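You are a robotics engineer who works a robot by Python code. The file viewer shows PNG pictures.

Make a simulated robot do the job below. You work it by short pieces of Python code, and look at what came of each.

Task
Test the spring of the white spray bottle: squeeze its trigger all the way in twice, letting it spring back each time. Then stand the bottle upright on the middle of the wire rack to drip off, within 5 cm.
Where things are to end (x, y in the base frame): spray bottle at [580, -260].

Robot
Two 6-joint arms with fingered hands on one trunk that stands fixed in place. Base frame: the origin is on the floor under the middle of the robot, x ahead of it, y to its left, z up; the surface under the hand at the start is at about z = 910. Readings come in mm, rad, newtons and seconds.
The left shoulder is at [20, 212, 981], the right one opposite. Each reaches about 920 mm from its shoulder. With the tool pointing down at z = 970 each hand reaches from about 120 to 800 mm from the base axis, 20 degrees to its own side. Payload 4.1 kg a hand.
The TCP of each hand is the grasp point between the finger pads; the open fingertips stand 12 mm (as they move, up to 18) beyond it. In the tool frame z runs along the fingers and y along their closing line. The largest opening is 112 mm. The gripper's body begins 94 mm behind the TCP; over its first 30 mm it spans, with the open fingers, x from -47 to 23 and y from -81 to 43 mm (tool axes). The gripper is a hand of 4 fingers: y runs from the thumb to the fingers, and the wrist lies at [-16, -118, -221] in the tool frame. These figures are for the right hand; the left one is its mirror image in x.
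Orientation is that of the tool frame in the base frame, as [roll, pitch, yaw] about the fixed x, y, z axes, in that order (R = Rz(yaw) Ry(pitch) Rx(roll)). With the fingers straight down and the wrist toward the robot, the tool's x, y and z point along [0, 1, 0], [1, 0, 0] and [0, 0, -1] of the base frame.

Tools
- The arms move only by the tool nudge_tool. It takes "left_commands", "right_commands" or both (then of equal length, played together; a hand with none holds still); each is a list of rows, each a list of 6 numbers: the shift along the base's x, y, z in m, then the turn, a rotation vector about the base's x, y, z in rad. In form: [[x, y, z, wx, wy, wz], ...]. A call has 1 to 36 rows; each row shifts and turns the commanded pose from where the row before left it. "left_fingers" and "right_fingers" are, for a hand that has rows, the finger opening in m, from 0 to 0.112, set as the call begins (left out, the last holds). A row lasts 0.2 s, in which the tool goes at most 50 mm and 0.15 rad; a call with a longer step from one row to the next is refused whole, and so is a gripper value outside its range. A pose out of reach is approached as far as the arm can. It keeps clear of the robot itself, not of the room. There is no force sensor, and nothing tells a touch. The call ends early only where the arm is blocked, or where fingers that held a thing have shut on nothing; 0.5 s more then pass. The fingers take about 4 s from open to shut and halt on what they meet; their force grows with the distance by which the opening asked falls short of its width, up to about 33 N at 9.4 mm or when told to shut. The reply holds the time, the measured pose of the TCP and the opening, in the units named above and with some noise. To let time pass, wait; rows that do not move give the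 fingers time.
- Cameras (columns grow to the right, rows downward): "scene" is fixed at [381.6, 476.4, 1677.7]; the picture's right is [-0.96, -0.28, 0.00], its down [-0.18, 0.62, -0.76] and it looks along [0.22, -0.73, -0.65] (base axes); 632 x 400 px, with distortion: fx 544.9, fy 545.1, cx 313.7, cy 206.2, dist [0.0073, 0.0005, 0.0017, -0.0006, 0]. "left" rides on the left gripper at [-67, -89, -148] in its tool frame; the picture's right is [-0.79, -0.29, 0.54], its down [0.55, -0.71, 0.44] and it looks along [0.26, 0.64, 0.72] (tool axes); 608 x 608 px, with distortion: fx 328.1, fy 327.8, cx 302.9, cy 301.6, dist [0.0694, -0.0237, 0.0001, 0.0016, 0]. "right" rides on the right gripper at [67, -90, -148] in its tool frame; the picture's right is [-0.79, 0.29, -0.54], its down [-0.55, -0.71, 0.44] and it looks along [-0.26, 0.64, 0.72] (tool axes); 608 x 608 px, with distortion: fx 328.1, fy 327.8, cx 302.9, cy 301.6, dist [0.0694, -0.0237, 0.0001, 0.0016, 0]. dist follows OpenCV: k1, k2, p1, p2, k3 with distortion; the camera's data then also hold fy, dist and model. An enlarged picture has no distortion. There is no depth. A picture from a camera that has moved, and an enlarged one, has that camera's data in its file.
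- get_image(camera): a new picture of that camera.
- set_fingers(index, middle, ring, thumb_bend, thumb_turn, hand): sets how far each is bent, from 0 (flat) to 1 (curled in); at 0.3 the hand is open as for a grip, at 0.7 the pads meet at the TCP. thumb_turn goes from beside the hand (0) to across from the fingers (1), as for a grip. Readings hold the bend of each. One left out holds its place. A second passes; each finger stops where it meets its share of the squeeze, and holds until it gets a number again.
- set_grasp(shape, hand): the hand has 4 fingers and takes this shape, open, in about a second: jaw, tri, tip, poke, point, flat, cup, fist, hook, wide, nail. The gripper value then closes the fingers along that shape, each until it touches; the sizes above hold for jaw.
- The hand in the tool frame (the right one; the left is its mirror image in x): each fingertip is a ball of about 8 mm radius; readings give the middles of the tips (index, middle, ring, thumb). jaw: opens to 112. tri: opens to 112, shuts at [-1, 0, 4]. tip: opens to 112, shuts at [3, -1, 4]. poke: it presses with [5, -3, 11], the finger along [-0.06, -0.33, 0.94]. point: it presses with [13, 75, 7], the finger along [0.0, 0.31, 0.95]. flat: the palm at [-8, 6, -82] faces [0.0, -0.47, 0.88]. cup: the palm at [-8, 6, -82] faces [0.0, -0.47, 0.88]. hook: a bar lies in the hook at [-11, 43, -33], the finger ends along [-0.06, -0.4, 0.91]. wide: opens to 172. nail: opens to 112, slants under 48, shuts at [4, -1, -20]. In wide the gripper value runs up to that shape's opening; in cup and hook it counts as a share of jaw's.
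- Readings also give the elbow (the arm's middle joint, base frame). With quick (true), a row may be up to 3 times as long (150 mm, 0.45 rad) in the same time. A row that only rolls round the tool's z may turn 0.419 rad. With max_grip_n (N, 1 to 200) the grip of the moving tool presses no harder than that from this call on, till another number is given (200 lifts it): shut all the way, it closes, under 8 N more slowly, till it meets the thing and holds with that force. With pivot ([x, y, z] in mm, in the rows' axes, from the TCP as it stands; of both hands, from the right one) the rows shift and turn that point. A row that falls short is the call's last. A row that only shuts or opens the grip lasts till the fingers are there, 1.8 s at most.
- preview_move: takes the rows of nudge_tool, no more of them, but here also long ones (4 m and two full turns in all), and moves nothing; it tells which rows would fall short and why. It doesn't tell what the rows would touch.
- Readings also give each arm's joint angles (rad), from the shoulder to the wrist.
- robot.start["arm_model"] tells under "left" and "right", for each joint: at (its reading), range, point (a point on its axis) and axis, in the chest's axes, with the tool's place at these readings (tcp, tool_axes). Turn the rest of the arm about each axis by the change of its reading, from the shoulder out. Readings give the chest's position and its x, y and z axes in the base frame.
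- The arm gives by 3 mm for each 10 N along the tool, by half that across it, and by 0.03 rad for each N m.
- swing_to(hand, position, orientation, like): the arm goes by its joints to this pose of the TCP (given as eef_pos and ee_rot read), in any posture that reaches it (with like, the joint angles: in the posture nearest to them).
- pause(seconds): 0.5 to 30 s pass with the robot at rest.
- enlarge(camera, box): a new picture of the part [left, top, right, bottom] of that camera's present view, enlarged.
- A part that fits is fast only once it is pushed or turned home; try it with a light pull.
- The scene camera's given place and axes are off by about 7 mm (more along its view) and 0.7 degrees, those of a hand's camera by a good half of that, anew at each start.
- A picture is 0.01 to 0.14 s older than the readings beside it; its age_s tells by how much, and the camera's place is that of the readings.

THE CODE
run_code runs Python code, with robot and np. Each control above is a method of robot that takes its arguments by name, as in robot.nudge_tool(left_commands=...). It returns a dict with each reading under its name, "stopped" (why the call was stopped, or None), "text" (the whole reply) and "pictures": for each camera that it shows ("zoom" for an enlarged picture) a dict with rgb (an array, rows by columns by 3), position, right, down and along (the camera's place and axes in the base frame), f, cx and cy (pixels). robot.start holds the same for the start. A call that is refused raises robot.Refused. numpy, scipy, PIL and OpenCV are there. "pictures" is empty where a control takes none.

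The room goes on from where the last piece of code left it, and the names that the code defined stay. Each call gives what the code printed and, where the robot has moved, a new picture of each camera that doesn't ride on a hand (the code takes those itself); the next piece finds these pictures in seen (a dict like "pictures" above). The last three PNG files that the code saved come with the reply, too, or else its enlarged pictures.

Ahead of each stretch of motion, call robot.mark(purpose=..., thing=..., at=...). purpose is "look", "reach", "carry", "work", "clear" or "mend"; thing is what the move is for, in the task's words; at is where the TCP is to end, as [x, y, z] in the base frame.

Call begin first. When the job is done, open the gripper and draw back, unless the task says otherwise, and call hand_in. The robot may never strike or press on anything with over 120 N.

Request:
begin()

```text
The code runs in /workdir/runs/start0.
t: 0.0
left_eef_pos: [310.1, 79.4, 1279.7]
left_ee_rot: [3.141, -0.001, 1.399]
left_finger_gap: 111.8
left_shape: jaw
left_bend: [0.3, 0.3, 0.3, 0.3, 0.97]
left_fingertips: [[-11.7, 62.3, 4.5], [11.7, 64.4, 4.0], [33.0, 63.7, -0.4], [0.1, -63.8, 1.5]]
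left_joint angles: [-1.141, 0.009, 0.0, 1.527, -0.66, 1.511, 0.86]
left_elbow: [37.8, 308.8, 1341.7]
right_eef_pos: [427.4, -261.7, 1213.7]
right_ee_rot: [3.14, 0.001, 1.398]
right_finger_gap: 111.9
right_shape: jaw
right_bend: [0.3, 0.3, 0.3, 0.3, 0.97]
right_fingertips: [[10.6, 62.5, 3.0], [-10.5, 64.0, 3.8], [-34.1, 64.2, -0.2], [0.1, -63.2, 2.8]]
right_joint angles: [-0.527, -0.037, 0.0, 1.634, -0.719, 1.218, 0.726]
right_elbow: [38.5, -330.1, 1333.1]
chest position: [-0.7, -0.2, 981.4]
chest axes: [[1.0, 0.0, 0.0], [0.0, 1.0, 0.0], [0.0, 0.0, 1.0]]
at 0 s; pictures: scene
```

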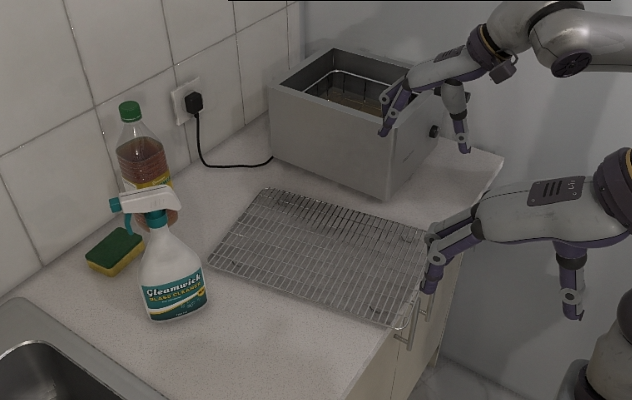

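```python
from PIL import Image
import json
print({k:v for k,v in robot.start.items() if k not in ('pictures','text')})
def sv(p,name): Image.fromarray(p['rgb']).save(name)
r=robot.enlarge(camera='scene',box=[80,160,250,330]); sv(r['pictures']['zoom'],'z1.png'); Z1=r['pictures']['zoom']
print({k:v for k,v in Z1.items() if k!='rgb'},Z1['rgb'].shape)
L0=robot.get_image(camera='left')['pictures']['left']; sv(L0,'l0.png')
R0=robot.get_image(camera='right')['pictures']['right']; sv(R0,'r0.png')
for p in (L0,R0): print({k:v for k,v in p.items() if k!='rgb'})
```

```text
{'stopped': None, 't': 0.0, 'left_eef_pos': [310.1, 79.4, 1279.7], 'left_ee_rot': [3.141, -0.001, 1.399], 'left_finger_gap': 111.8, 'left_shape': 'jaw', 'left_bend': [0.3, 0.3, 0.3, 0.3, 0.97], 'left_fingertips': [[-11.7, 62.3, 4.5], [11.7, 64.4, 4.0], [33.0, 63.7, -0.4], [0.1, -63.8, 1.5]], 'left_joint angles': [-1.141, 0.009, 0.0, 1.527, -0.66, 1.511, 0.86], 'left_elbow': [37.8, 308.8, 1341.7], 'right_eef_pos': [427.4, -261.7, 1213.7], 'right_ee_rot': [3.14, 0.001, 1.398], 'right_finger_gap': 111.9, 'right_shape': 'jaw', 'right_bend': [0.3, 0.3, 0.3, 0.3, 0.97], 'right_fingertips': [[10.6, 62.5, 3.0], [-10.5, 64.0, 3.8], [-34.1, 64.2, -0.2], [0.1, -63.2, 2.8]], 'right_joint angles': [-0.527, -0.037, 0.0, 1.634, -0.719, 1.218, 0.726], 'right_elbow': [38.5, -330.1, 1333.1], 'chest position': [-0.7, -0.2, 981.4], 'chest axes': [[1.0, 0.0, 0.0], [0.0, 1.0, 0.0], [0.0, 0.0, 1.0]], 'arm_model': {'left': {'at': [-1.14075, 0.0089, 0.0, 1.52699, -0.66061, 1.51146, 0.86115], 'range': [[-2.25147, 2.25147], [-1.46608, 2.05949], [0.0, 0.0], [0.03491, 2.56563], [-2.86234, 2.86234], [-2.00713, 2.00713], [-3.00197, 3.00197]], 'point': [[20.0, 156.6, -151.4], [20.0, 211.9, 0.0], [20.4, 249.4, 105.2], [36.5, 305.6, 361.7], [73.4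, 243.5, 426.3], [197.3, 116.5, 520.6], [238.8, 109.2, 464.7]], 'axis': [[0.0, 0.3429, 0.9394], [0.909, 0.3916, -0.1429], [0.0, 0.0, 0.0], [0.909, 0.3916, -0.1429], [-0.4166, 0.8414, -0.3442], [0.7089, 0.5377, 0.4565], [-0.5929, 0.1037, 0.7986]], 'slides': [False, False, False, False, False, False, False], 'tcp': [311.0, 79.9, 299.3], 'tool_axes': [[0.1721, 0.9851, -0.0001], [0.9851, -0.1721, 0.0001], [0.0001, -0.0001, -1.0]]}, 'right': {'at': [-0.52674, -0.03683, 0.0, 1.63415, -0.71995, 1.21859, 0.72518], 'range': [[-2.25147, 2.25147], [-1.46608, 2.05949], [0.0, 0.0], [0.03491, 2.56563], [-2.86234, 2.86234], [-2.00713, 2.00713], [-3.00197, 3.00197]], 'point': [[20.0, -156.6, -151.4], [20.0, -211.9, 0.0], [16.4, -252.1, 104.1], [39.5, -329.2, 354.6], [118.0, -298.0, 402.1], [307.6, -258.0, 455.2], [349.1, -265.2, 399.3]], 'axis': [[0.0, 0.3429, -0.9394], [-0.5027, 0.812, 0.2964], [0.0, 0.0, 0.0], [-0.5027, 0.812, 0.2964], [0.8642, 0.4812, 0.1474], [-0.3931, 0.8283, -0.3993], [0.5931, -0.1034, -0.7985]], 'slides': [False, False, False, False, False, False, False], 'tcp': [427.0, -262.0, 233.9], 'tool_axes': [[0.1719, 0.9851, 0.0001], [0.9851, -0.1719, 0.0003], [0.0003, 0.0, -1.0]]}}}
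{'position': array([ 381.6,  476.4, 1677.7]), 'right': array([-0.9591, -0.2831,  0.    ]), 'down': array([-0.1827,  0.6189, -0.7639]), 'along': array([ 0.2163, -0.7327, -0.6453]), 'f': 1269.9, 'cx': 661.9, 'cy': 107.9, 'age_s': 0.109} (396, 632, 3)
{'position': array([ 212.2,   29.8, 1428.2]), 'right': array([-0.4175, -0.7313, -0.5394]), 'down': array([-0.6042,  0.6668, -0.4363]), 'along': array([ 0.6787,  0.1437, -0.7202]), 'f': 328.1, 'cx': 302.9, 'cy': 301.6, 'fy': 327.8, 'dist': array([ 0.0694, -0.0237,  0.0001,  0.0016,  0.    ]), 'model': 'radial', 'age_s': 0.023}
{'position': array([ 350.7, -180.2, 1363.4]), 'right': array([ 0.1469, -0.829 ,  0.5395]), 'down': array([-0.7944, -0.4238, -0.4351]), 'along': array([ 0.5894, -0.3647, -0.7208]), 'f': 328.1, 'cx': 302.9, 'cy': 301.6, 'fy': 327.8, 'dist': array([ 0.0694, -0.0237,  0.0001,  0.0016,  0.    ]), 'model': 'radial', 'age_s': 0.042}
at 0 s; pictures: z1.png, l0.png, r0.png
```

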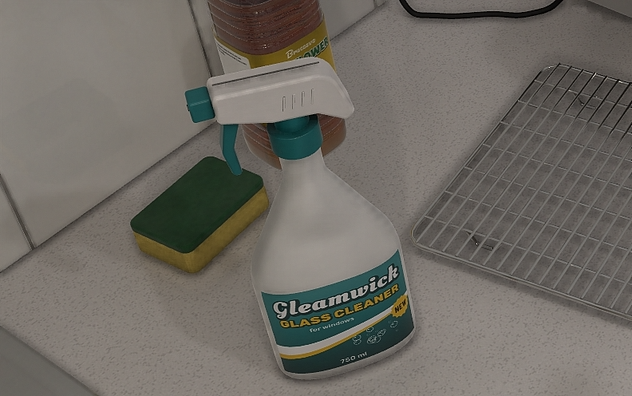

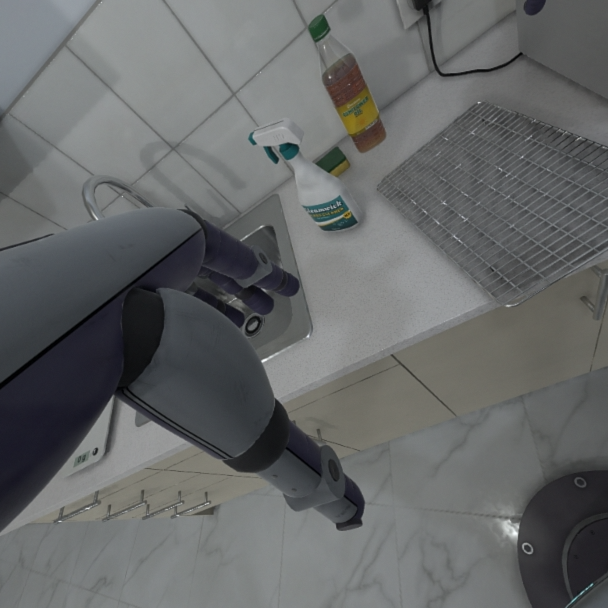

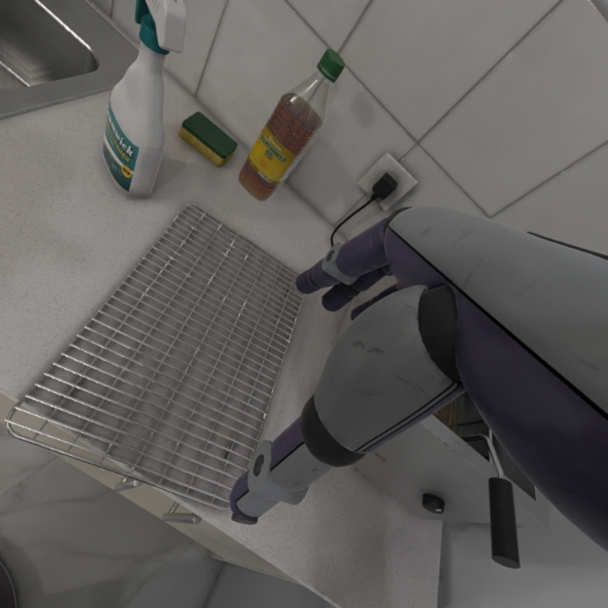

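```python
S0=robot.start['pictures']['scene']
ZS=robot.enlarge(camera='scene',box=[95,175,200,241])['pictures']['zoom']; sv(ZS,'zs.png')
ZL=robot.enlarge(camera='left',box=[235,105,375,245])['pictures']['zoom']; sv(ZL,'zl.png')
ZR=robot.enlarge(camera='right',box=[50,0,250,200])['pictures']['zoom']; sv(ZR,'zr.png')
for p in (S0,ZS,ZL,ZR): print({k:v for k,v in p.items() if k!='rgb'},p['rgb'].shape)
```

```text
{'position': array([ 381.6,  476.4, 1677.7]), 'right': array([-0.9591, -0.2831,  0.    ]), 'down': array([-0.1827,  0.6189, -0.7639]), 'along': array([ 0.2163, -0.7327, -0.6453]), 'f': 544.9, 'cx': 313.7, 'cy': 206.2, 'fy': 545.1, 'dist': array([ 0.0073,  0.0005,  0.0017, -0.0006,  0.    ]), 'model': 'radial', 'age_s': 0.109} (400, 632, 3)
{'position': array([ 381.6,  476.4, 1677.7]), 'right': array([-0.9591, -0.2831,  0.    ]), 'down': array([-0.1827,  0.6189, -0.7639]), 'along': array([ 0.2163, -0.7327, -0.6453]), 'f': 3270.0, 'cx': 1311.9, 'cy': 187.6, 'age_s': 0.109} (396, 632, 3)
{'position': array([ 212.2,   29.8, 1428.2]), 'right': array([-0.4175, -0.7313, -0.5394]), 'down': array([-0.6042,  0.6668, -0.4363]), 'along': array([ 0.6787,  0.1437, -0.7202]), 'f': 1432.4, 'cx': 295.3, 'cy': 847.4, 'age_s': 0.023} (608, 608, 3)
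{'position': array([ 350.7, -180.2, 1363.4]), 'right': array([ 0.1469, -0.829 ,  0.5395]), 'down': array([-0.7944, -0.4238, -0.4351]), 'along': array([ 0.5894, -0.3647, -0.7208]), 'f': 1028.2, 'cx': 768.5, 'cy': 913.1, 'age_s': 0.042} (608, 608, 3)
at 0 s; pictures: zs.png, zl.png, zr.png
```

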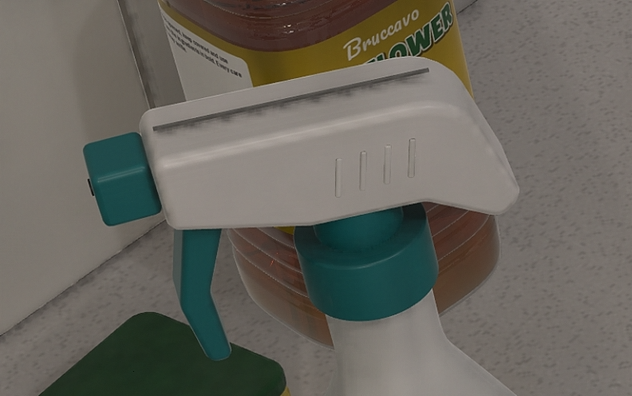

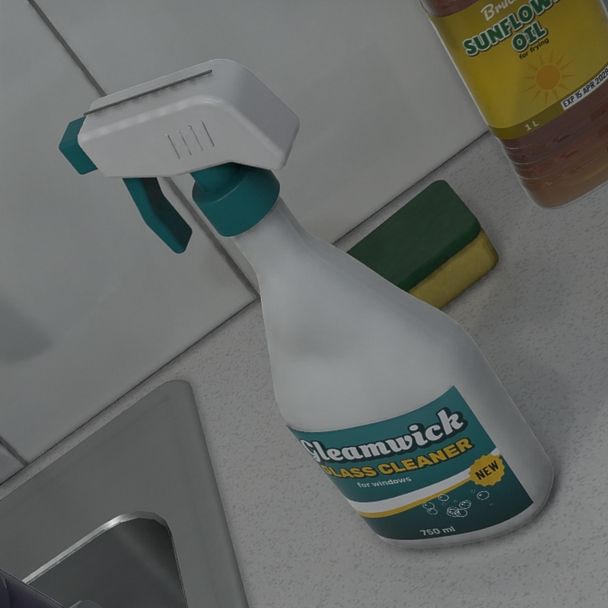

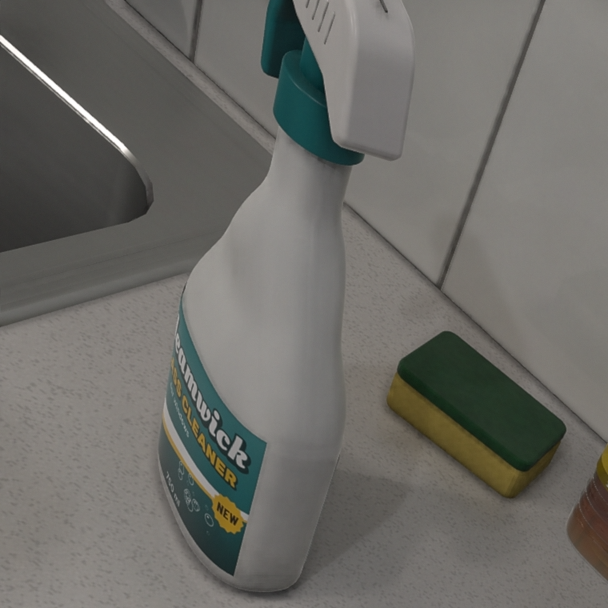

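```python
import cv2
from scipy.spatial.transform import Rotation as Rot
np.set_printoptions(precision=3,suppress=True,linewidth=150)
def ray(p,u,v):
    if 'dist' in p:
        K=np.array([[p['f'],0,p['cx']],[0,p['fy'],p['cy']],[0,0,1]])
        x,y=cv2.undistortPoints(np.array([[[u,v]]],float),K,np.array(p['dist'],float))[0,0]
    else: x,y=(u-p['cx'])/p['f'],(v-p['cy'])/p['f']
    d=np.array(p['along'])+x*np.array(p['right'])+y*np.array(p['down'])
    return np.array(p['position'],float),d/np.linalg.norm(d)
def proj(p,P):
    P=np.atleast_2d(P)-p['position']
    z=P@p['along'];x=P@p['right']/z;y=P@p['down']/z
    if 'dist' in p:
        k1,k2,p1,p2,k3=p['dist'];r2=x*x+y*y;s=1+k1*r2+k2*r2*r2
        x,y=x*s+2*p1*x*y+p2*(r2+2*x*x),y*s+p1*(r2+2*y*y)+2*p2*x*y
    return np.c_[p['cx']+p['f']*x,p['cy']+p.get('fy',p['f'])*y]
def tri(*obs):
    A=np.zeros((3,3));b=np.zeros(3);rs=[ray(*o) for o in obs]
    for o,d in rs:
        M=np.eye(3)-np.outer(d,d);A+=M;b+=M@o
    P=np.linalg.solve(A,b)
    return P,[round(float(np.linalg.norm(np.cross(P-o,d))),1) for o,d in rs]
def onz(p,u,v,z):
    o,d=ray(p,u,v);return o+d*(z-o[2])/d[2]
print('trig tip',tri((ZS,219,355),(ZL,180,249),(ZR,270,74)))
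print('groove back',tri((ZS,428,70),(ZL,212,72)),tri((ZS,428,70),(ZL,212,72),(ZR,386,12)))
print('groove front',tri((ZS,153,129),(ZL,85,113)))
print('rib1 bot',tri((ZS,338,197),(ZL,181,159)))
print('rib4 bot',tri((ZS,411,178),(ZL,214,147),(ZR,325,44)))
print('rear corner',tri((ZS,499,213),(ZL,281,169),(ZR,340,146)))
print('NEW',tri((Z1,401,306),(ZL,487,469),(ZR,228,517)))
print('nozzle',tri((ZS,120,180),(ZL,75,148)))
for uv in [(263,188),(207,263),(399,332),(432,232)]: print(onz(S0,*uv,925))
print('rack',tri((S0,263,188),(L0,479,101)),tri((S0,207,263),(L0,377,187),(R0,190,205)),tri((S0,399,332),(L0,505,308),(R0,5,425)))
print('oil cap',tri((S0,129,108),(L0,318,24),(R0,333,62)))
print('bottle base',onz(ZL,450,548,910),onz(ZR,262,592,910),onz(Z1,350,372,910),onz(Z1,285,376,910),onz(Z1,412,338,910))
```

```text
trig tip (array([ 818.503,  -22.784, 1113.845]), [2.2, 5.7, 4.3])
groove back (array([ 765.807,  -64.214, 1185.111]), [0.2, 0.2]) (array([ 771.629,  -69.334, 1180.08 ]), [1.8, 4.6, 3.4])
groove front (array([ 815.175,  -22.286, 1188.378]), [0.1, 0.1])
rib1 bot (array([ 779.905,  -37.238, 1163.408]), [0.0, 0.0])
rib4 bot (array([ 772.085,  -53.389, 1158.487]), [1.9, 4.6, 3.5])
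rear corner (array([ 759.573,  -68.115, 1138.176]), [2.2, 5.3, 4.0])
NEW (array([743.892, -63.736, 963.344]), [2.5, 5.8, 4.3])
nozzle (array([ 819.022,  -10.897, 1180.389]), [0.2, 0.2])
[ 760.061 -406.553  925.   ]
[ 781.334 -160.177  925.   ]
[ 403.778 -105.013  925.   ]
[ 381.017 -368.582  925.   ]
rack (array([ 749.935, -383.117,  943.307]), [1.3, 1.3]) (array([ 779.511, -153.737,  932.255]), [2.0, 5.2, 3.9]) (array([ 408.033, -109.152,  920.736]), [4.2, 5.3, 3.3])
oil cap (array([ 938.553, -247.208, 1183.352]), [3.0, 4.3, 3.8])
bottle base [785.171 -26.491 910.   ] [758.497 -86.383 910.   ] [776.7   -33.819 910.   ] [821.699 -16.649 910.   ] [745.934 -76.905 910.   ]
at 0 s; pictures: none, as the robot has not moved
```

```python
ZS2=robot.enlarge(camera='scene',box=[400,200,600,330])['pictures']['zoom']; sv(ZS2,'a.png')
ZS3=robot.enlarge(camera='scene',box=[350,70,500,165])['pictures']['zoom']; sv(ZS3,'b.png')
ZL2=robot.enlarge(camera='left',box=[130,200,470,540])['pictures']['zoom']; sv(ZL2,'c.png')
def Rm(rpy): return Rot.from_euler('xyz',rpy).as_matrix()
def tips(r,h): return np.array(r[h+'_eef_pos'])+np.array(r[h+'_fingertips'])@Rm(r[h+'_ee_rot']).T
def overlay(p,pts,name,rad=None,col=(255,0,0)):
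    im=np.ascontiguousarray(p['rgb']).copy()
    for P in pts:
        u,v=proj(p,P)[0]
        cv2.circle(im,(int(round(u)),int(round(v))),1,col,-1)
        if rad: cv2.circle(im,(int(round(u)),int(round(v))),int(round(rad*p['f']/((P-p['position'])@p['along']))),col,1)
    Image.fromarray(im).save(name)
st=robot.start
overlay(ZS2,tips(st,'left'),'a.png',8);overlay(ZS3,tips(st,'right'),'b.png',8);overlay(ZL2,tips(st,'left'),'c.png',8)
```

```text
at 0 s; pictures: a.png, b.png, c.png
```

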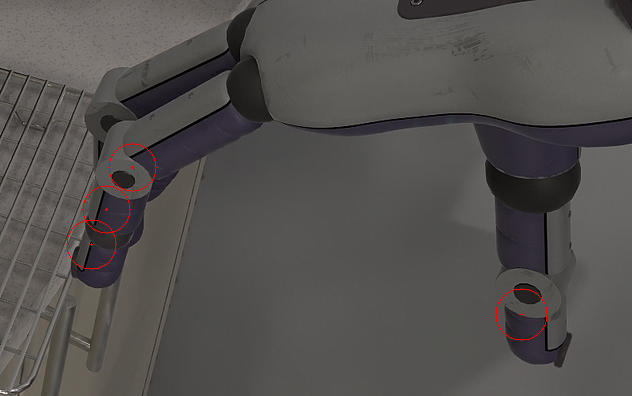

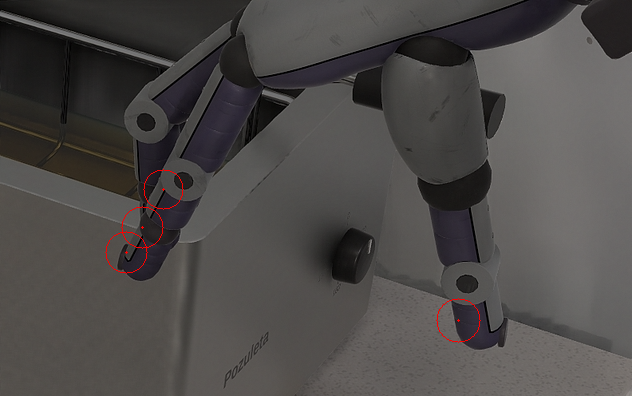

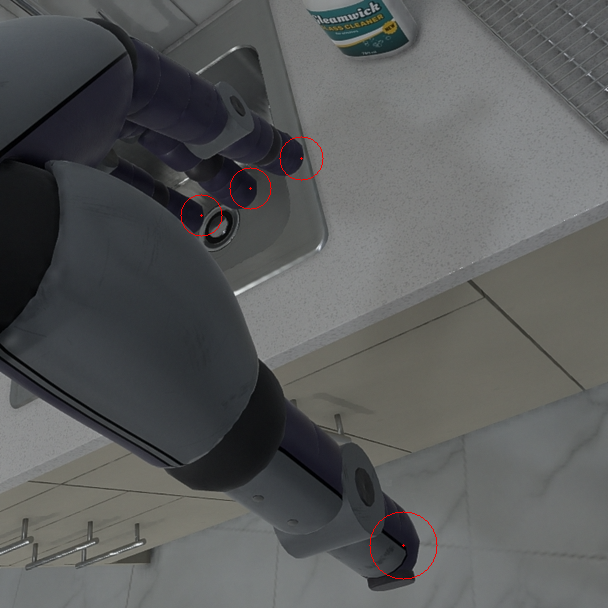

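```python
ZS4=robot.enlarge(camera='scene',box=[60,50,300,200])['pictures']['zoom']; sv(ZS4,'a.png')
ZL4=robot.enlarge(camera='left',box=[220,0,500,280])['pictures']['zoom']; sv(ZL4,'b.png')
ZR4=robot.enlarge(camera='right',box=[160,0,460,300])['pictures']['zoom']; overlay(ZR4,tips(st,'right'),'c.png',8)
```

```text
at 0 s; pictures: a.png, b.png, c.png
```

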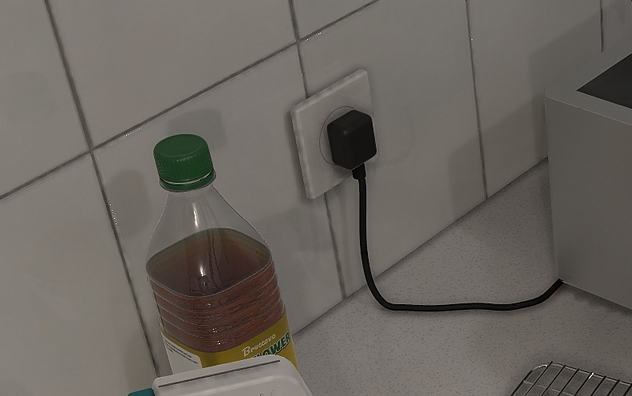

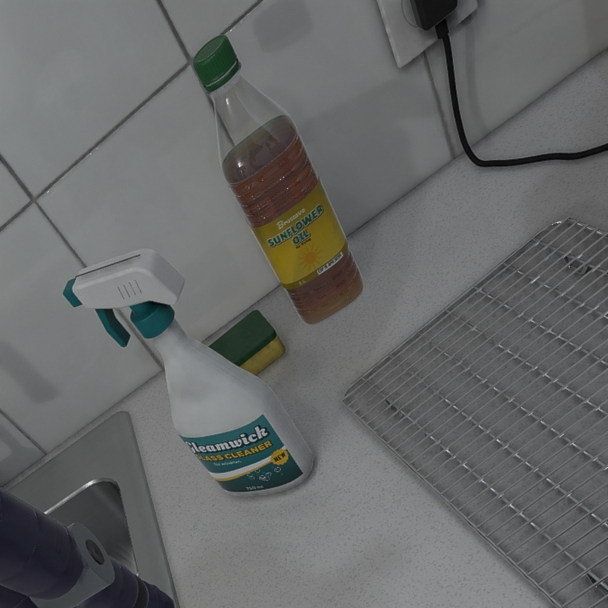

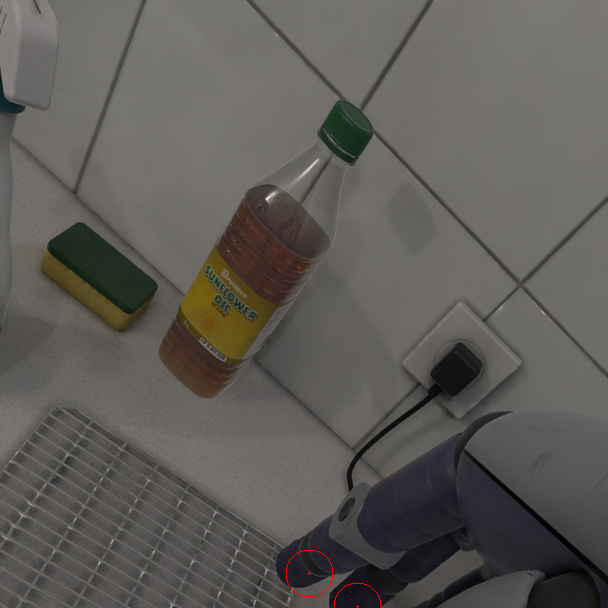

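```python
ZL5=robot.enlarge(camera='left',box=[235,105,336,206])['pictures']['zoom']; sv(ZL5,'d.png')
ZR5=robot.enlarge(camera='right',box=[105,0,206,101])['pictures']['zoom']; sv(ZR5,'e.png')
ZR6=robot.enlarge(camera='right',box=[100,250,400,550])['pictures']['zoom']; overlay(ZR6,tips(st,'right'),'f.png',8)
```

```text
at 0 s; pictures: d.png, e.png, f.png
```

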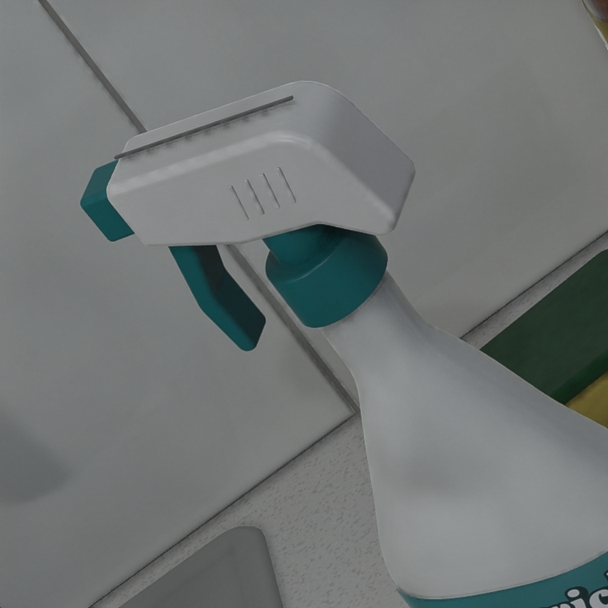

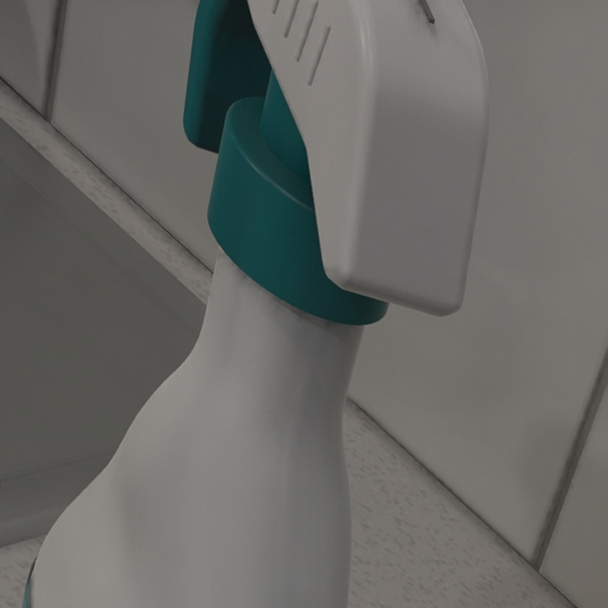

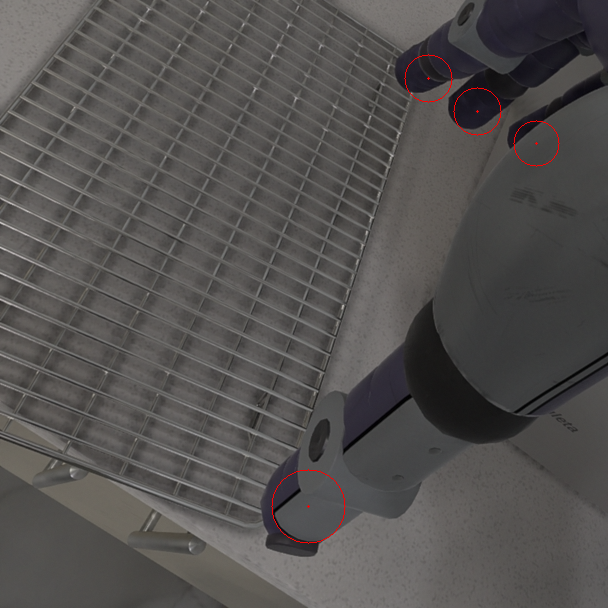

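```python
from scipy.optimize import least_squares
for p in (S0,Z1,ZS,ZS2,ZS3,ZS4): p['cam']='scene'
for p in (L0,ZL,ZL2,ZL4,ZL5): p['cam']='left'
for p in (R0,ZR,ZR4,ZR5,ZR6): p['cam']='right'
CI={'scene':0,'left':1,'right':2}
def corr(p,c=None):
    c=(CAL if c is None else c)[CI[p['cam']]]
    B=np.c_[p['right'],p['down'],p['along']]
    q=dict(p);q['position']=p['position']+B@c[:3]
    B2=B@Rot.from_rotvec(c[3:]).as_matrix()
    q['right'],q['down'],q['along']=B2.T
    return q
LM={
'tA':[(ZS4,91,150),(ZL4,191,61),(ZR4,358,115)],
'tB':[(ZS4,298,41),(ZR4,521,285)],
'gB':[(ZS4,345,298),(ZL4,454,158),(ZR4,354,449)],
'sock':[(ZS4,310,199),(ZL4,399,68),(ZR4,402,363)],
'cap':[(ZS4,180,146),(ZL4,210,49),(ZR4,355,117)],
'gC':[(ZL5,356,412),(ZR5,535,566)],
'grb':[(ZS,428,70),(ZL5,292,98),(ZR5,432,20)],
'grf':[(ZS,153,129),(ZL5,116,157)],
'r4b':[(ZS,411,177),(ZL5,295,202),(ZR5,310,84)],
'r4t':[(ZS,412,139),(ZL5,279,168),(ZR5,328,27)],
'r1b':[(ZS,338,197),(ZL5,249,219),(ZR5,274,12)],
'new':[(Z1,401,306),(ZL,487,469),(ZR,228,517)],
}
tl,tr=tips(st,'left'),tips(st,'right')
KN=[(ZS2,99,266,tl[2]),(ZS2,535,340,tl[3]),(ZS3,142,261,tr[0]),(ZS3,480,329,tr[3]),
(ZL2,285,157,tl[0]),(ZL2,239,188,tl[1]),(ZL2,388,548,tl[3]),(ZR6,417,72,tr[0]),(ZR6,470,108,tr[1]),(ZR6,298,506,tr[3])]
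def ba(LM,KN,zs={'gB':910,'gC':910}):
    names=list(LM)
    x0=np.r_[np.zeros(18),np.concatenate([tri(*LM[n])[0] for n in names])]
    def res(x):
        c=x[:18].reshape(3,6);P=x[18:].reshape(-1,3);r=[]
        r+=list(c[0]/np.array([5,5,9,.008,.008,.008]))
        for i in (1,2): r+=list(c[i]/np.array([3,3,5,.005,.005,.005]))
        for n,X in zip(names,P):
            for p,u,v in LM[n]:
                r+=list((proj(corr(p,c),X)[0]-[u,v])/1.5)
            if n in zs: r.append((X[2]-zs[n])/2)
        for p,u,v,X in KN:
            d=(X-p['position'])@p['along']
            r+=list((proj(corr(p,c),X)[0]-[u,v])*d/p['f']/1.8)
        return np.array(r)
    s=least_squares(res,x0,x_scale='jac')
    print('cost',2*s.cost,len(s.fun)-len(x0),np.abs(s.fun).max())
    return s.x[:18].reshape(3,6),dict(zip(names,s.x[18:].reshape(-1,3)))
CAL,PT=ba(LM,KN)
print(CAL)
for k,v in PT.items(): print(k,v)
def T(*obs): return tri(*[(corr(p),u,v) for p,u,v in obs])
print('trig tip',T((ZS,219,358),(ZL5,249,349),(ZR5,193,143)))
print('rack',T((S0,263,188),(L0,479,101)),T((S0,207,263),(L0,377,187),(R0,190,205)),T((S0,399,332),(L0,505,308),(R0,5,425)),T((S0,432,232),(R0,228,510)))
d=PT['grf']-PT['grb'];print(np.degrees(np.arctan2(d[1],d[0])))
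```

```text
cost 21.52887027791406 52 1.5732793641065839
[[ 1.026 -7.866  3.528 -0.006 -0.008 -0.007]
 [ 3.271 -0.12  -2.013  0.003  0.007 -0.   ]
 [ 1.751  0.604 -0.467 -0.001  0.003  0.001]]
tA [1034.469 -265.404 1161.581]
tB [ 975.54  -459.839 1161.802]
gB [ 974.687 -458.996  910.656]
sock [ 969.345 -425.649 1036.792]
cap [ 950.476 -254.635 1184.509]
gC [1092.62   -69.015  909.75 ]
grb [ 778.128  -73.599 1177.196]
grf [ 827.576  -30.231 1180.481]
r4b [ 778.301  -57.545 1155.421]
r4t [ 776.44   -59.063 1166.501]
r1b [ 791.797  -45.649 1155.393]
new [750.6   -68.721 956.4  ]
trig tip (array([ 824.626,  -25.81 , 1109.294]), [0.2, 0.6, 0.5])
rack (array([ 772.034, -412.362,  917.266]), [0.1, 0.1]) (array([ 788.428, -160.569,  922.991]), [0.2, 0.5, 0.3]) (array([ 409.233, -114.119,  917.43 ]), [0.7, 0.3, 1.0]) (array([ 382.053, -352.023,  940.643]), [7.6, 7.6])
41.25243794082507
at 0 s; pictures: none, as the robot has not moved
```

```python
def fitcirc(obs,x0):
    def res(x): return [np.linalg.norm(onz(corr(p),u,v,x[2])[:2]-x[:2])-x[3] for p,u,v in obs]
    s=least_squares(res,x0);return s.x,np.round(s.fun,1)
cb=fitcirc([(ZS,312,303),(ZS,330,317),(ZS,360,321),(ZS,400,311),(ZS,430,291),(ZS,439,270),(ZL5,305,323),(ZL5,320,327),(ZL5,350,314),(ZL5,375,290),(ZL5,388,262),(ZR5,208,215),(ZR5,225,252),(ZR5,290,304),(ZR5,350,324),(ZR5,385,314)],[790,-60,1120,17]);print(cb)
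C=cb[0][:2];az=np.radians(41.3);n=np.array([np.cos(az),np.sin(az),0]);sd=np.array([-n[1],n[0],0]);up=np.array([0,0,1.])
O=np.r_[C,0]
def loc(P): return np.array([(P-O)@n,(P-O)@sd,P[2]])
def onside(p,u,v,s):
    o,d=ray(corr(p),u,v);return loc(o+d*(s-(o-O)@sd)/(d@sd))
for k in ('grb','grf','r4b','r1b','new'):print(k,loc(PT[k]))
print('trigger tip',loc(T((ZS,219,358),(ZL5,249,349),(ZR5,193,143))[0]))
print('rear corner',loc(T((ZS,499,213),(ZL5,386,234),(ZR5,340,287))[0]), loc(T((ZL5,415,172),(ZR5,455,312))[0]))
print('trigger near side')
for uv in [(184,231),(181,299),(208,357),(230,356),(210,292),(221,230)]: print(uv,onside(ZS,*uv,7))
for uv in [(170,247),(200,305),(243,350),(254,346),(216,297),(197,247)]: print(uv,onside(ZL5,*uv,7))
for uv in [(266,320),(226,270),(216,246)]: print('far',uv,onside(ZL5,*uv,-7))
print('head lower edge')
for uv in [(172,229),(300,226),(418,201),(499,213)]: print(uv,onside(ZS,*uv,13))
# silhouettes: distance of ray to the axis and height
def sil(p,u,v):
    o,d=ray(corr(p),u,v);t=((O-o)[:2]@d[:2])/(d[:2]@d[:2]);P=o+t*d;l=loc(P);return l,np.hypot(*l[:2])
print('sil')
for p,pts in [(ZS,[(326,318),(335,350),(341,395),(434,292),(441,320),(447,338),(480,366),(515,395)]),(ZL5,[(324,330),(340,357),(355,385),(362,430),(374,500),(385,560),(389,273),(408,302),(425,322),(480,350),(560,402),(607,428)]),(ZR5,[(217,255),(208,300),(198,340),(170,378),(135,420),(108,468),(50,525),(363,328),(352,370),(343,420),(348,480),(352,560)])]:
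    for uv in pts: print(p['cam'],uv,*sil(p,*uv))
print('base')
for p,pts in [(Z1,[(285,374),(310,380),(350,373),(390,357),(412,338)]),(ZL,[(380,538),(410,549),(450,547),(500,534),(540,511),(553,485)]),(ZR,[(160,470),(175,525),(205,567),(240,589),(270,592),(298,579)])]:
    for uv in pts: print(p['cam'],loc(onz(corr(p),*uv,913)))
```

```text
(array([ 796.67 ,  -57.182, 1117.316,   16.465]), array([ 0.1,  0.4,  0.1, -0.4,  0.2,  0.3, -0.4,  0.1,  0.3,  0.3,  0.1, -0.1, -0.2, -0.3, -0.3, -0.1]))
grb [ -24.764   -0.096 1177.196]
grf [  41.007   -0.15  1180.481]
r4b [ -14.039   11.85  1155.421]
r1b [   3.951   11.881 1155.393]
new [-42.226  21.737 956.4  ]
trigger tip [  41.709    5.118 1109.294]
rear corner [ -32.977    8.912 1134.604] [ -36.65   -11.4   1137.311]
trigger near side
(184, 231) [  40.835    7.    1153.45 ]
(181, 299) [  46.084    7.    1132.882]
(208, 357) [  43.947    7.    1112.231]
(230, 356) [  38.823    7.    1110.584]
(210, 292) [  39.067    7.    1132.605]
(221, 230) [  32.498    7.    1150.772]
(170, 247) [  39.717    7.    1152.597]
(200, 305) [  45.186    7.    1130.991]
(243, 350) [  42.917    7.    1111.116]
(254, 346) [  38.091    7.    1111.301]
(216, 297) [  37.732    7.    1131.827]
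(197, 247) [  31.029    7.    1149.603]
far (266, 320) [  40.239   -7.    1109.065]
far (226, 270) [  40.541   -7.    1130.218]
far (216, 246) [  37.662   -7.    1138.982]
head lower edge
(172, 229) [  43.298   13.    1159.789]
(300, 226) [  14.475   13.    1150.393]
(418, 201) [ -14.322   13.    1148.336]
(499, 213) [ -33.022   13.    1137.701]
sil
scene (326, 318) [  13.689   -0.46  1107.833] 13.69679684651881
scene (335, 350) [  13.577   -0.458 1096.453] 13.584642965028262
scene (341, 395) [  15.036   -0.475 1080.736] 15.04384282979183
scene (434, 292) [ -13.936    1.046 1107.812] 13.975124516747327
scene (441, 320) [ -14.034    1.055 1097.854] 14.073237166900984
scene (447, 338) [ -14.467    1.098 1091.261] 14.508643854805955
scene (480, 366) [ -21.048    1.806 1079.117] 21.12547803310585
scene (515, 395) [ -28.212    2.728 1066.33 ] 28.343875853965358
left (324, 330) [   9.452    8.439 1110.294] 12.670992570665248
left (340, 357) [  10.247    9.184 1099.911] 13.760439535265817
left (355, 385) [  11.377   10.25  1089.244] 15.313744828096608
left (362, 430) [  16.318   15.048 1075.711] 22.196640764518236
left (374, 500) [  23.924   22.892 1053.618] 33.112518670756785
left (385, 560) [  30.421   30.076 1033.718] 42.77877236725432
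left (389, 273) [ -10.255   -8.381 1110.445] 13.244604096202407
left (408, 302) [  -9.968   -8.156 1098.959] 12.879634029774369
left (425, 322) [ -10.531   -8.596 1090.002] 13.593964594937145
left (480, 350) [ -17.691  -14.    1070.238] 22.55991838501533
left (560, 402) [ -27.262  -20.714 1036.974] 34.238224897952
left (607, 428) [ -33.997  -25.111 1018.062] 42.26562283964903
right (217, 255) [   5.537   12.417 1110.332] 13.595808227832432
right (208, 300) [   5.535   12.412 1101.342] 13.590182996938898
right (198, 340) [   5.659   12.715 1092.914] 13.917686274186229
right (170, 378) [   6.939   15.908 1082.969] 17.354978714818206
right (135, 420) [   8.576   20.207 1071.346] 21.951746308134922
right (108, 468) [   9.655   23.189 1058.875] 25.119256018619247
right (50, 525) [  12.344   31.249 1041.306] 33.59922063509035
right (363, 328) [  -6.057  -11.714 1111.378] 13.187394223568734
right (352, 370) [  -6.051  -11.703 1102.472] 13.175068880648272
right (343, 420) [  -6.389  -12.311 1091.936] 13.870229827721309
right (348, 480) [  -8.206  -15.51  1080.507] 17.547242086122832
right (352, 560) [ -10.6    -19.554 1064.144] 22.24214179660801
base
scene [ 49.756  12.459 913.   ]
scene [ 33.918  25.641 913.   ]
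scene [  5.218  31.494 913.   ]
scene [-26.004  29.117 913.   ]
scene [-46.204  18.178 913.   ]
left [ 47.293  17.748 913.   ]
left [ 25.07   28.022 913.   ]
left [ -0.168  30.192 913.   ]
left [-28.589  26.046 913.   ]
left [-48.589  14.805 913.   ]
left [-52.231  -0.771 913.   ]
right [ 25.707  26.75  913.   ]
right [ -9.857  30.162 913.   ]
right [-36.003  24.079 913.   ]
right [-49.625  11.719 913.   ]
right [-51.5    -2.379 913.   ]
right [-43.001 -19.479 913.   ]
at 0 s; pictures: none, as the robot has not moved
```

```python
def Rgrasp(azd,roll=12,pitch=0):
    a=np.radians(azd);y=np.array([np.cos(a),np.sin(a),0]);x=np.array([0,0,-1.]);z=np.cross(x,y)
    return np.c_[x,y,z]@Rot.from_rotvec([0,np.radians(pitch),0]).as_matrix()@Rot.from_rotvec([0,0,np.radians(roll)]).as_matrix()
RG=Rgrasp(41.3);print(RG)
for nm,t in dict(index=[-10,53,8],index_in=[-9,32,10],middle=[11,21.6,8],ring=[31,28,4],thumb=[0,-21.6,8],wrist=[16,-118,-221]).items(): print(nm,RG@t)
PG=np.r_[C,1103.5]+2*n+2*RG[:,2]
PP=PG-70*RG[:,2]
def state(h='left',k=4):
    rs=[robot.get_image(camera='scene') for _ in range(k)]
    return np.mean([r[h+'_eef_pos'] for r in rs],0),Rot.from_euler('xyz',[r[h+'_ee_rot'] for r in rs]).mean().as_matrix()
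r=robot.get_image(camera='scene');print(r.keys())
p0,Rc0=state();print(p0,Rc0,PG,PP)
def rows_from(poses):
    return [list(np.r_[(b[0]-a[0])/1000,Rot.from_matrix(b[1]@a[1].T).as_rotvec()]) for a,b in zip(poses[:-1],poses[1:])]
print(Rot.from_matrix(RG@Rc0.T).magnitude())
for azp in (41.3,15):
    RP=Rgrasp(azp);PL=np.array([580,-260,1115.])
    r=robot.preview_move(left_commands=rows_from([(p0,Rc0),(PP,RG),(PG,RG),(PG+[0,0,50],RG),(PL+[0,0,40],RP),(PL,RP),(PL-100*RP[:,2],RP)]));print(r['text'])
```

```text
[[ 0.156  0.735  0.66 ]
 [ 0.137  0.646 -0.751]
 [-0.978  0.208  0.   ]]
index [42.665 26.833 20.801]
index_in [28.709 11.911 15.457]
middle [22.871  9.444 -6.269]
ring [ 28.058  19.325 -24.501]
thumb [-10.593 -19.955  -4.491]
wrist [-230.073   92.047  -40.184]
dict_keys(['stopped', 'text', 'taken', 'pictures'])
Traceback (most recent call last):
  File "code9", line 13, in <module>
    p0,Rc0=state();print(p0,Rc0,PG,PP)
           ~~~~~^^
  File "code9", line 11, in state
    return np.mean([r[h+'_eef_pos'] for r in rs],0),Rot.from_euler('xyz',[r[h+'_ee_rot'] for r in rs]).mean().as_matrix()
                    ~^^^^^^^^^^^^^^
KeyError: 'left_eef_pos'
at 0 s; pictures: none, as the robot has not moved
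```

```python
print(r['text'],r['taken'])
p0=np.array([310.4,79.7,1280.]);Rc0=Rm([np.pi,0,1.398])
def rows_from(poses):
    return [[float(v) for v in np.r_[(b[0]-a[0])/1000,Rot.from_matrix(b[1]@a[1].T).as_rotvec()]] for a,b in zip(poses[:-1],poses[1:])]
print(Rot.from_matrix(RG@Rc0.T).magnitude(),PG,PP)
for azp in (41.3,15):
    RP=Rgrasp(azp);PL=np.array([580,-260,1115.])
    r=robot.preview_move(left_commands=rows_from([(p0,Rc0),(PP,RG),(PG,RG),(PG+[0,0,50],RG),(PL+[0,0,40],RP),(PL,RP),(PL-100*RP[:,2],RP)]));print(r['text'])
```

```text
taken 
1.6835657030223223 [ 799.492  -57.365 1103.5  ] [ 753.292   -4.776 1103.5  ]
left hand would fall short: row 1, 2, 3, 4, 5, 6 (row 1: joint 6 at its end (1 is at the shoulder); short by 230.0 mm and 0.803 rad; another posture of the arm reaches the last pose)
left fingertips at the last pose, as now bent (base frame): [[562.0, -149.0, 1140.0], [566.0, -145.0, 1117.0], [567.0, -139.0, 1095.0], [469.0, -228.0, 1102.0]]
left hand would fall short: row 1, 2, 3, 4, 5, 6 (row 1: joint 6 at its end (1 is at the shoulder); short by 230.0 mm and 0.803 rad; another posture of the arm reaches the last pose)
left fingertips at the last pose, as now bent (base frame): [[613.0, -152.0, 1140.0], [618.0, -150.0, 1117.0], [622.0, -145.0, 1095.0], [495.0, -181.0, 1102.0]]
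at 0 s; pictures: scene
```

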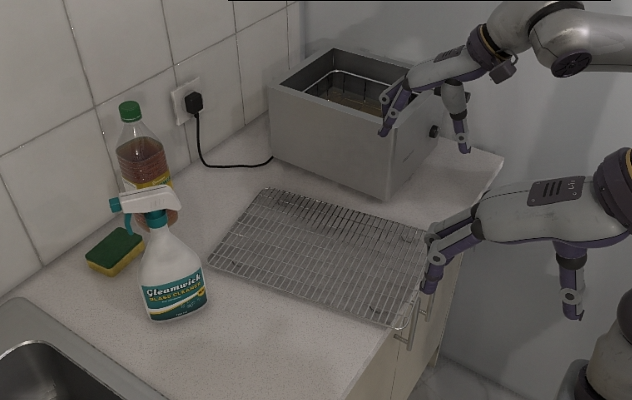

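```python
CH=np.array([0,0,981.])
def fk(q,h='left',full=False):
    m=st['arm_model'][h];Rr=np.eye(3);t=np.zeros(3);pts=[]
    for i in range(7):
        a=np.array(m['axis'][i]);p=np.array(m['point'][i]);pts.append(Rr@p+t+CH)
        if not a.any(): continue
        Ri=Rot.from_rotvec(a/np.linalg.norm(a)*(q[i]-m['at'][i])).as_matrix()
        t=t+Rr@(p-Ri@p);Rr=Rr@Ri
    P=Rr@np.array(m['tcp'])+t+CH;Rt=Rr@np.array(m['tool_axes']).T
    return (P,Rt,np.array(pts)) if full else (P,Rt)
IDX=[0,1,3,4,5,6]
def ik(P,Rt,q0,h='left',lim=True):
    rg=np.array(st['arm_model'][h]['range'])[IDX]
    def res(x):
        q=np.zeros(7);q[IDX]=x;p,R_=fk(q,h)
        return np.r_[(p-P)/200,Rot.from_matrix(R_@Rt.T).as_rotvec()]
    x0=np.array(q0)[IDX]
    s=least_squares(res,np.clip(x0,rg[:,0]+1e-3,rg[:,1]-1e-3),bounds=(rg[:,0],rg[:,1]),max_nfev=60) if lim else least_squares(res,x0,method='lm')
    q=np.zeros(7);q[IDX]=s.x;return q,np.linalg.norm(s.fun)
def allik(P,Rt,h='left',N=40):
    rg=np.array(st['arm_model'][h]['range']);out=[];g=np.random.default_rng(0)
    for _ in range(N):
        q,e=ik(P,Rt,g.uniform(rg[:,0],rg[:,1]),h)
        if e<1e-3 and not any(np.abs(q-o).max()<.02 for o in out): out.append(q)
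    return out
q0=np.array(st['arm_model']['left']['at'])
for nm,P,Rt in [('pre',PP,RG),('g',PG,RG),('pl41',PL,Rgrasp(41.3)),('pl15',PL,Rgrasp(15))]:
    print(nm)
    for q in allik(P,Rt): print(q,fk(q,full=True)[2][3])
q=q0.copy();w=Rot.from_matrix(RG@Rc0.T).as_rotvec()
for s in np.linspace(0,1,21):
    q,e=ik(p0+(PP-p0)*s,Rot.from_rotvec(w*s).as_matrix()@Rc0,q,lim=False);print(round(s,2),q,round(e,4))
```

```text
pre
[-0.398  0.856  0.     1.502  0.206 -0.843  0.915] [ 301.111  175.081 1224.904]
g
[-0.442  1.031  0.     1.136  0.323 -0.668  0.795] [ 325.385  130.956 1181.14 ]
pl41
[-0.763  0.962  0.     1.745 -2.591  1.241 -2.303] [ 255.725   63.094 1230.328]
[-0.951  0.986  0.     1.438  0.823 -1.086  0.557] [ 211.871   19.324 1237.86 ]
pl15
[-0.778  0.89   0.     1.658  0.129 -0.886  1.058] [ 242.176   76.678 1249.751]
0.0 [-1.143  0.008  0.     1.529 -0.661  1.512  0.864] 0.0
0.05 [-1.082 -0.009  0.     1.59  -0.666  1.383  0.906] 0.0
0.1 [-1.02  -0.021  0.     1.65  -0.674  1.251  0.952] 0.0
0.15 [-0.957 -0.028  0.     1.71  -0.688  1.116  1.003] 0.0
0.2 [-0.894 -0.029  0.     1.769 -0.709  0.978  1.062] 0.0
0.25 [-0.831 -0.024  0.     1.826 -0.743  0.837  1.134] 0.0
0.3 [-0.767 -0.013  0.     1.884 -0.798  0.694  1.226] 0.0
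0.35 [-0.7    0.004  0.     1.942 -0.892  0.548  1.356] 0.0
0.4 [-0.624  0.028  0.     2.003 -1.066  0.4    1.559] 0.0
0.45 [-0.516  0.059  0.     2.061 -1.43   0.25   1.934] 0.0
0.5 [-0.349  0.105  0.     2.047 -2.206  0.113  2.682] 0.0
0.55 [-0.255  0.177  0.     1.857 -3.242  0.006  3.73 ] 0.0067
0.6 [-0.253  0.24   0.     1.76  -3.723  0.035  4.274] 0.0025
0.65 [-0.213  0.299  0.     1.813 -3.477  0.206  4.071] 0.0
0.7 [-0.194  0.367  0.     1.815 -3.425  0.333  4.072] 0.0
0.75 [-0.181  0.439  0.     1.802 -3.391  0.448  4.094] 0.0
0.8 [-0.171  0.516  0.     1.774 -3.363  0.553  4.124] 0.0
0.85 [-0.165  0.596  0.     1.733 -3.337  0.647  4.159] 0.0
0.9 [-0.161  0.679  0.     1.679 -3.31   0.73   4.197] 0.0
0.95 [-0.16   0.765  0.     1.61  -3.282  0.8    4.237] 0.0
1.0 [-0.162  0.854  0.     1.525 -3.251  0.857  4.278] 0.0
at 0 s; pictures: none, as the robot has not moved
```

```python
qP=allik(PP,RG)[0]
box=np.array([[x,y,z] for x in(-26,52) for y in(-73,81) for z in(-100,12)])
for s in np.linspace(0,1,16):
    P,Rt=fk(q0+(qP-q0)*s);W=P+box@Rt.T
    tp=P+np.array(st['left_fingertips'])@Rt.T
    print(round(s,2),P.round(),W.min(0).round(),W.max(0).round(),'idx',loc(tp[0]).round(),'ring',loc(tp[2]).round())
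sv(robot.enlarge(camera='left',box=[40,130,320,410])['pictures']['zoom'],'a.png')
print(onz(corr(L0),277,195,910),onz(corr(L0),313,335,910),onz(corr(L0),253,326,750))
```

```text
0.0 [ 311.   80. 1280.] [ 235.   40. 1268.] [ 400.  144. 1380.] idx [-244.  368. 1276.] ring [-209.  395. 1281.]
0.07 [ 334.   36. 1269.] [ 257.   -8. 1251.] [ 425.  112. 1372.] idx [-259.  318. 1266.] ring [-221.  343. 1267.]
0.13 [ 358.   -5. 1257.] [ 281.  -52. 1234.] [ 451.   81. 1363.] idx [-270.  270. 1257.] ring [-232.  294. 1254.]
0.2 [ 382.  -43. 1247.] [ 305.  -92. 1216.] [ 477.   53. 1354.] idx [-278.  225. 1249.] ring [-240.  248. 1241.]
0.27 [ 408.  -77. 1237.] [ 330. -126. 1200.] [ 504.   28. 1345.] idx [-281.  183. 1242.] ring [-244.  205. 1230.]
0.33 [ 436. -106. 1228.] [ 358. -153. 1185.] [ 531.    6. 1336.] idx [-279.  144. 1237.] ring [-243.  164. 1219.]
0.4 [ 465. -129. 1220.] [ 388. -174. 1171.] [ 559.  -13. 1326.] idx [-270.  108. 1232.] ring [-236.  128. 1210.]
0.47 [ 497. -146. 1213.] [ 420. -186. 1158.] [ 588.  -28. 1316.] idx [-254.   77. 1227.] ring [-223.   95. 1201.]
0.53 [ 531. -155. 1205.] [ 451. -190. 1145.] [ 622.  -38. 1303.] idx [-232.   50. 1223.] ring [-203.   67. 1192.]
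0.6 [ 567. -157. 1197.] [ 481. -184. 1133.] [ 657.  -43. 1289.] idx [-202.   29. 1217.] ring [-176.   44. 1183.]
0.67 [ 603. -151. 1187.] [ 512. -179. 1121.] [ 692.  -33. 1272.] idx [-166.   14. 1209.] ring [-144.   28. 1173.]
0.73 [ 639. -137. 1176.] [ 541. -171. 1108.] [ 727.  -12. 1252.] idx [-125.    6. 1199.] ring [-106.   19. 1160.]
0.8 [ 674. -115. 1162.] [ 568. -155. 1093.] [ 760.   15. 1230.] idx [ -80.    7. 1186.] ring [ -64.   18. 1145.]
0.87 [ 705.  -85. 1145.] [ 593. -132. 1077.] [ 789.   49. 1204.] idx [ -33.   17. 1170.] ring [ -19.   25. 1128.]
0.93 [ 732.  -48. 1126.] [ 613. -101. 1058.] [ 813.   87. 1176.] idx [  15.   36. 1150.] ring [  27.   42. 1107.]
1.0 [ 753.   -5. 1104.] [ 630.  -64. 1037.] [ 829.  130. 1146.] idx [  61.   63. 1128.] ring [  71.   68. 1084.]
[1079.018    6.596  910.   ] [608.097 147.266 910.   ] [910.198 326.086 750.   ]
at 0 s; pictures: a.png
```

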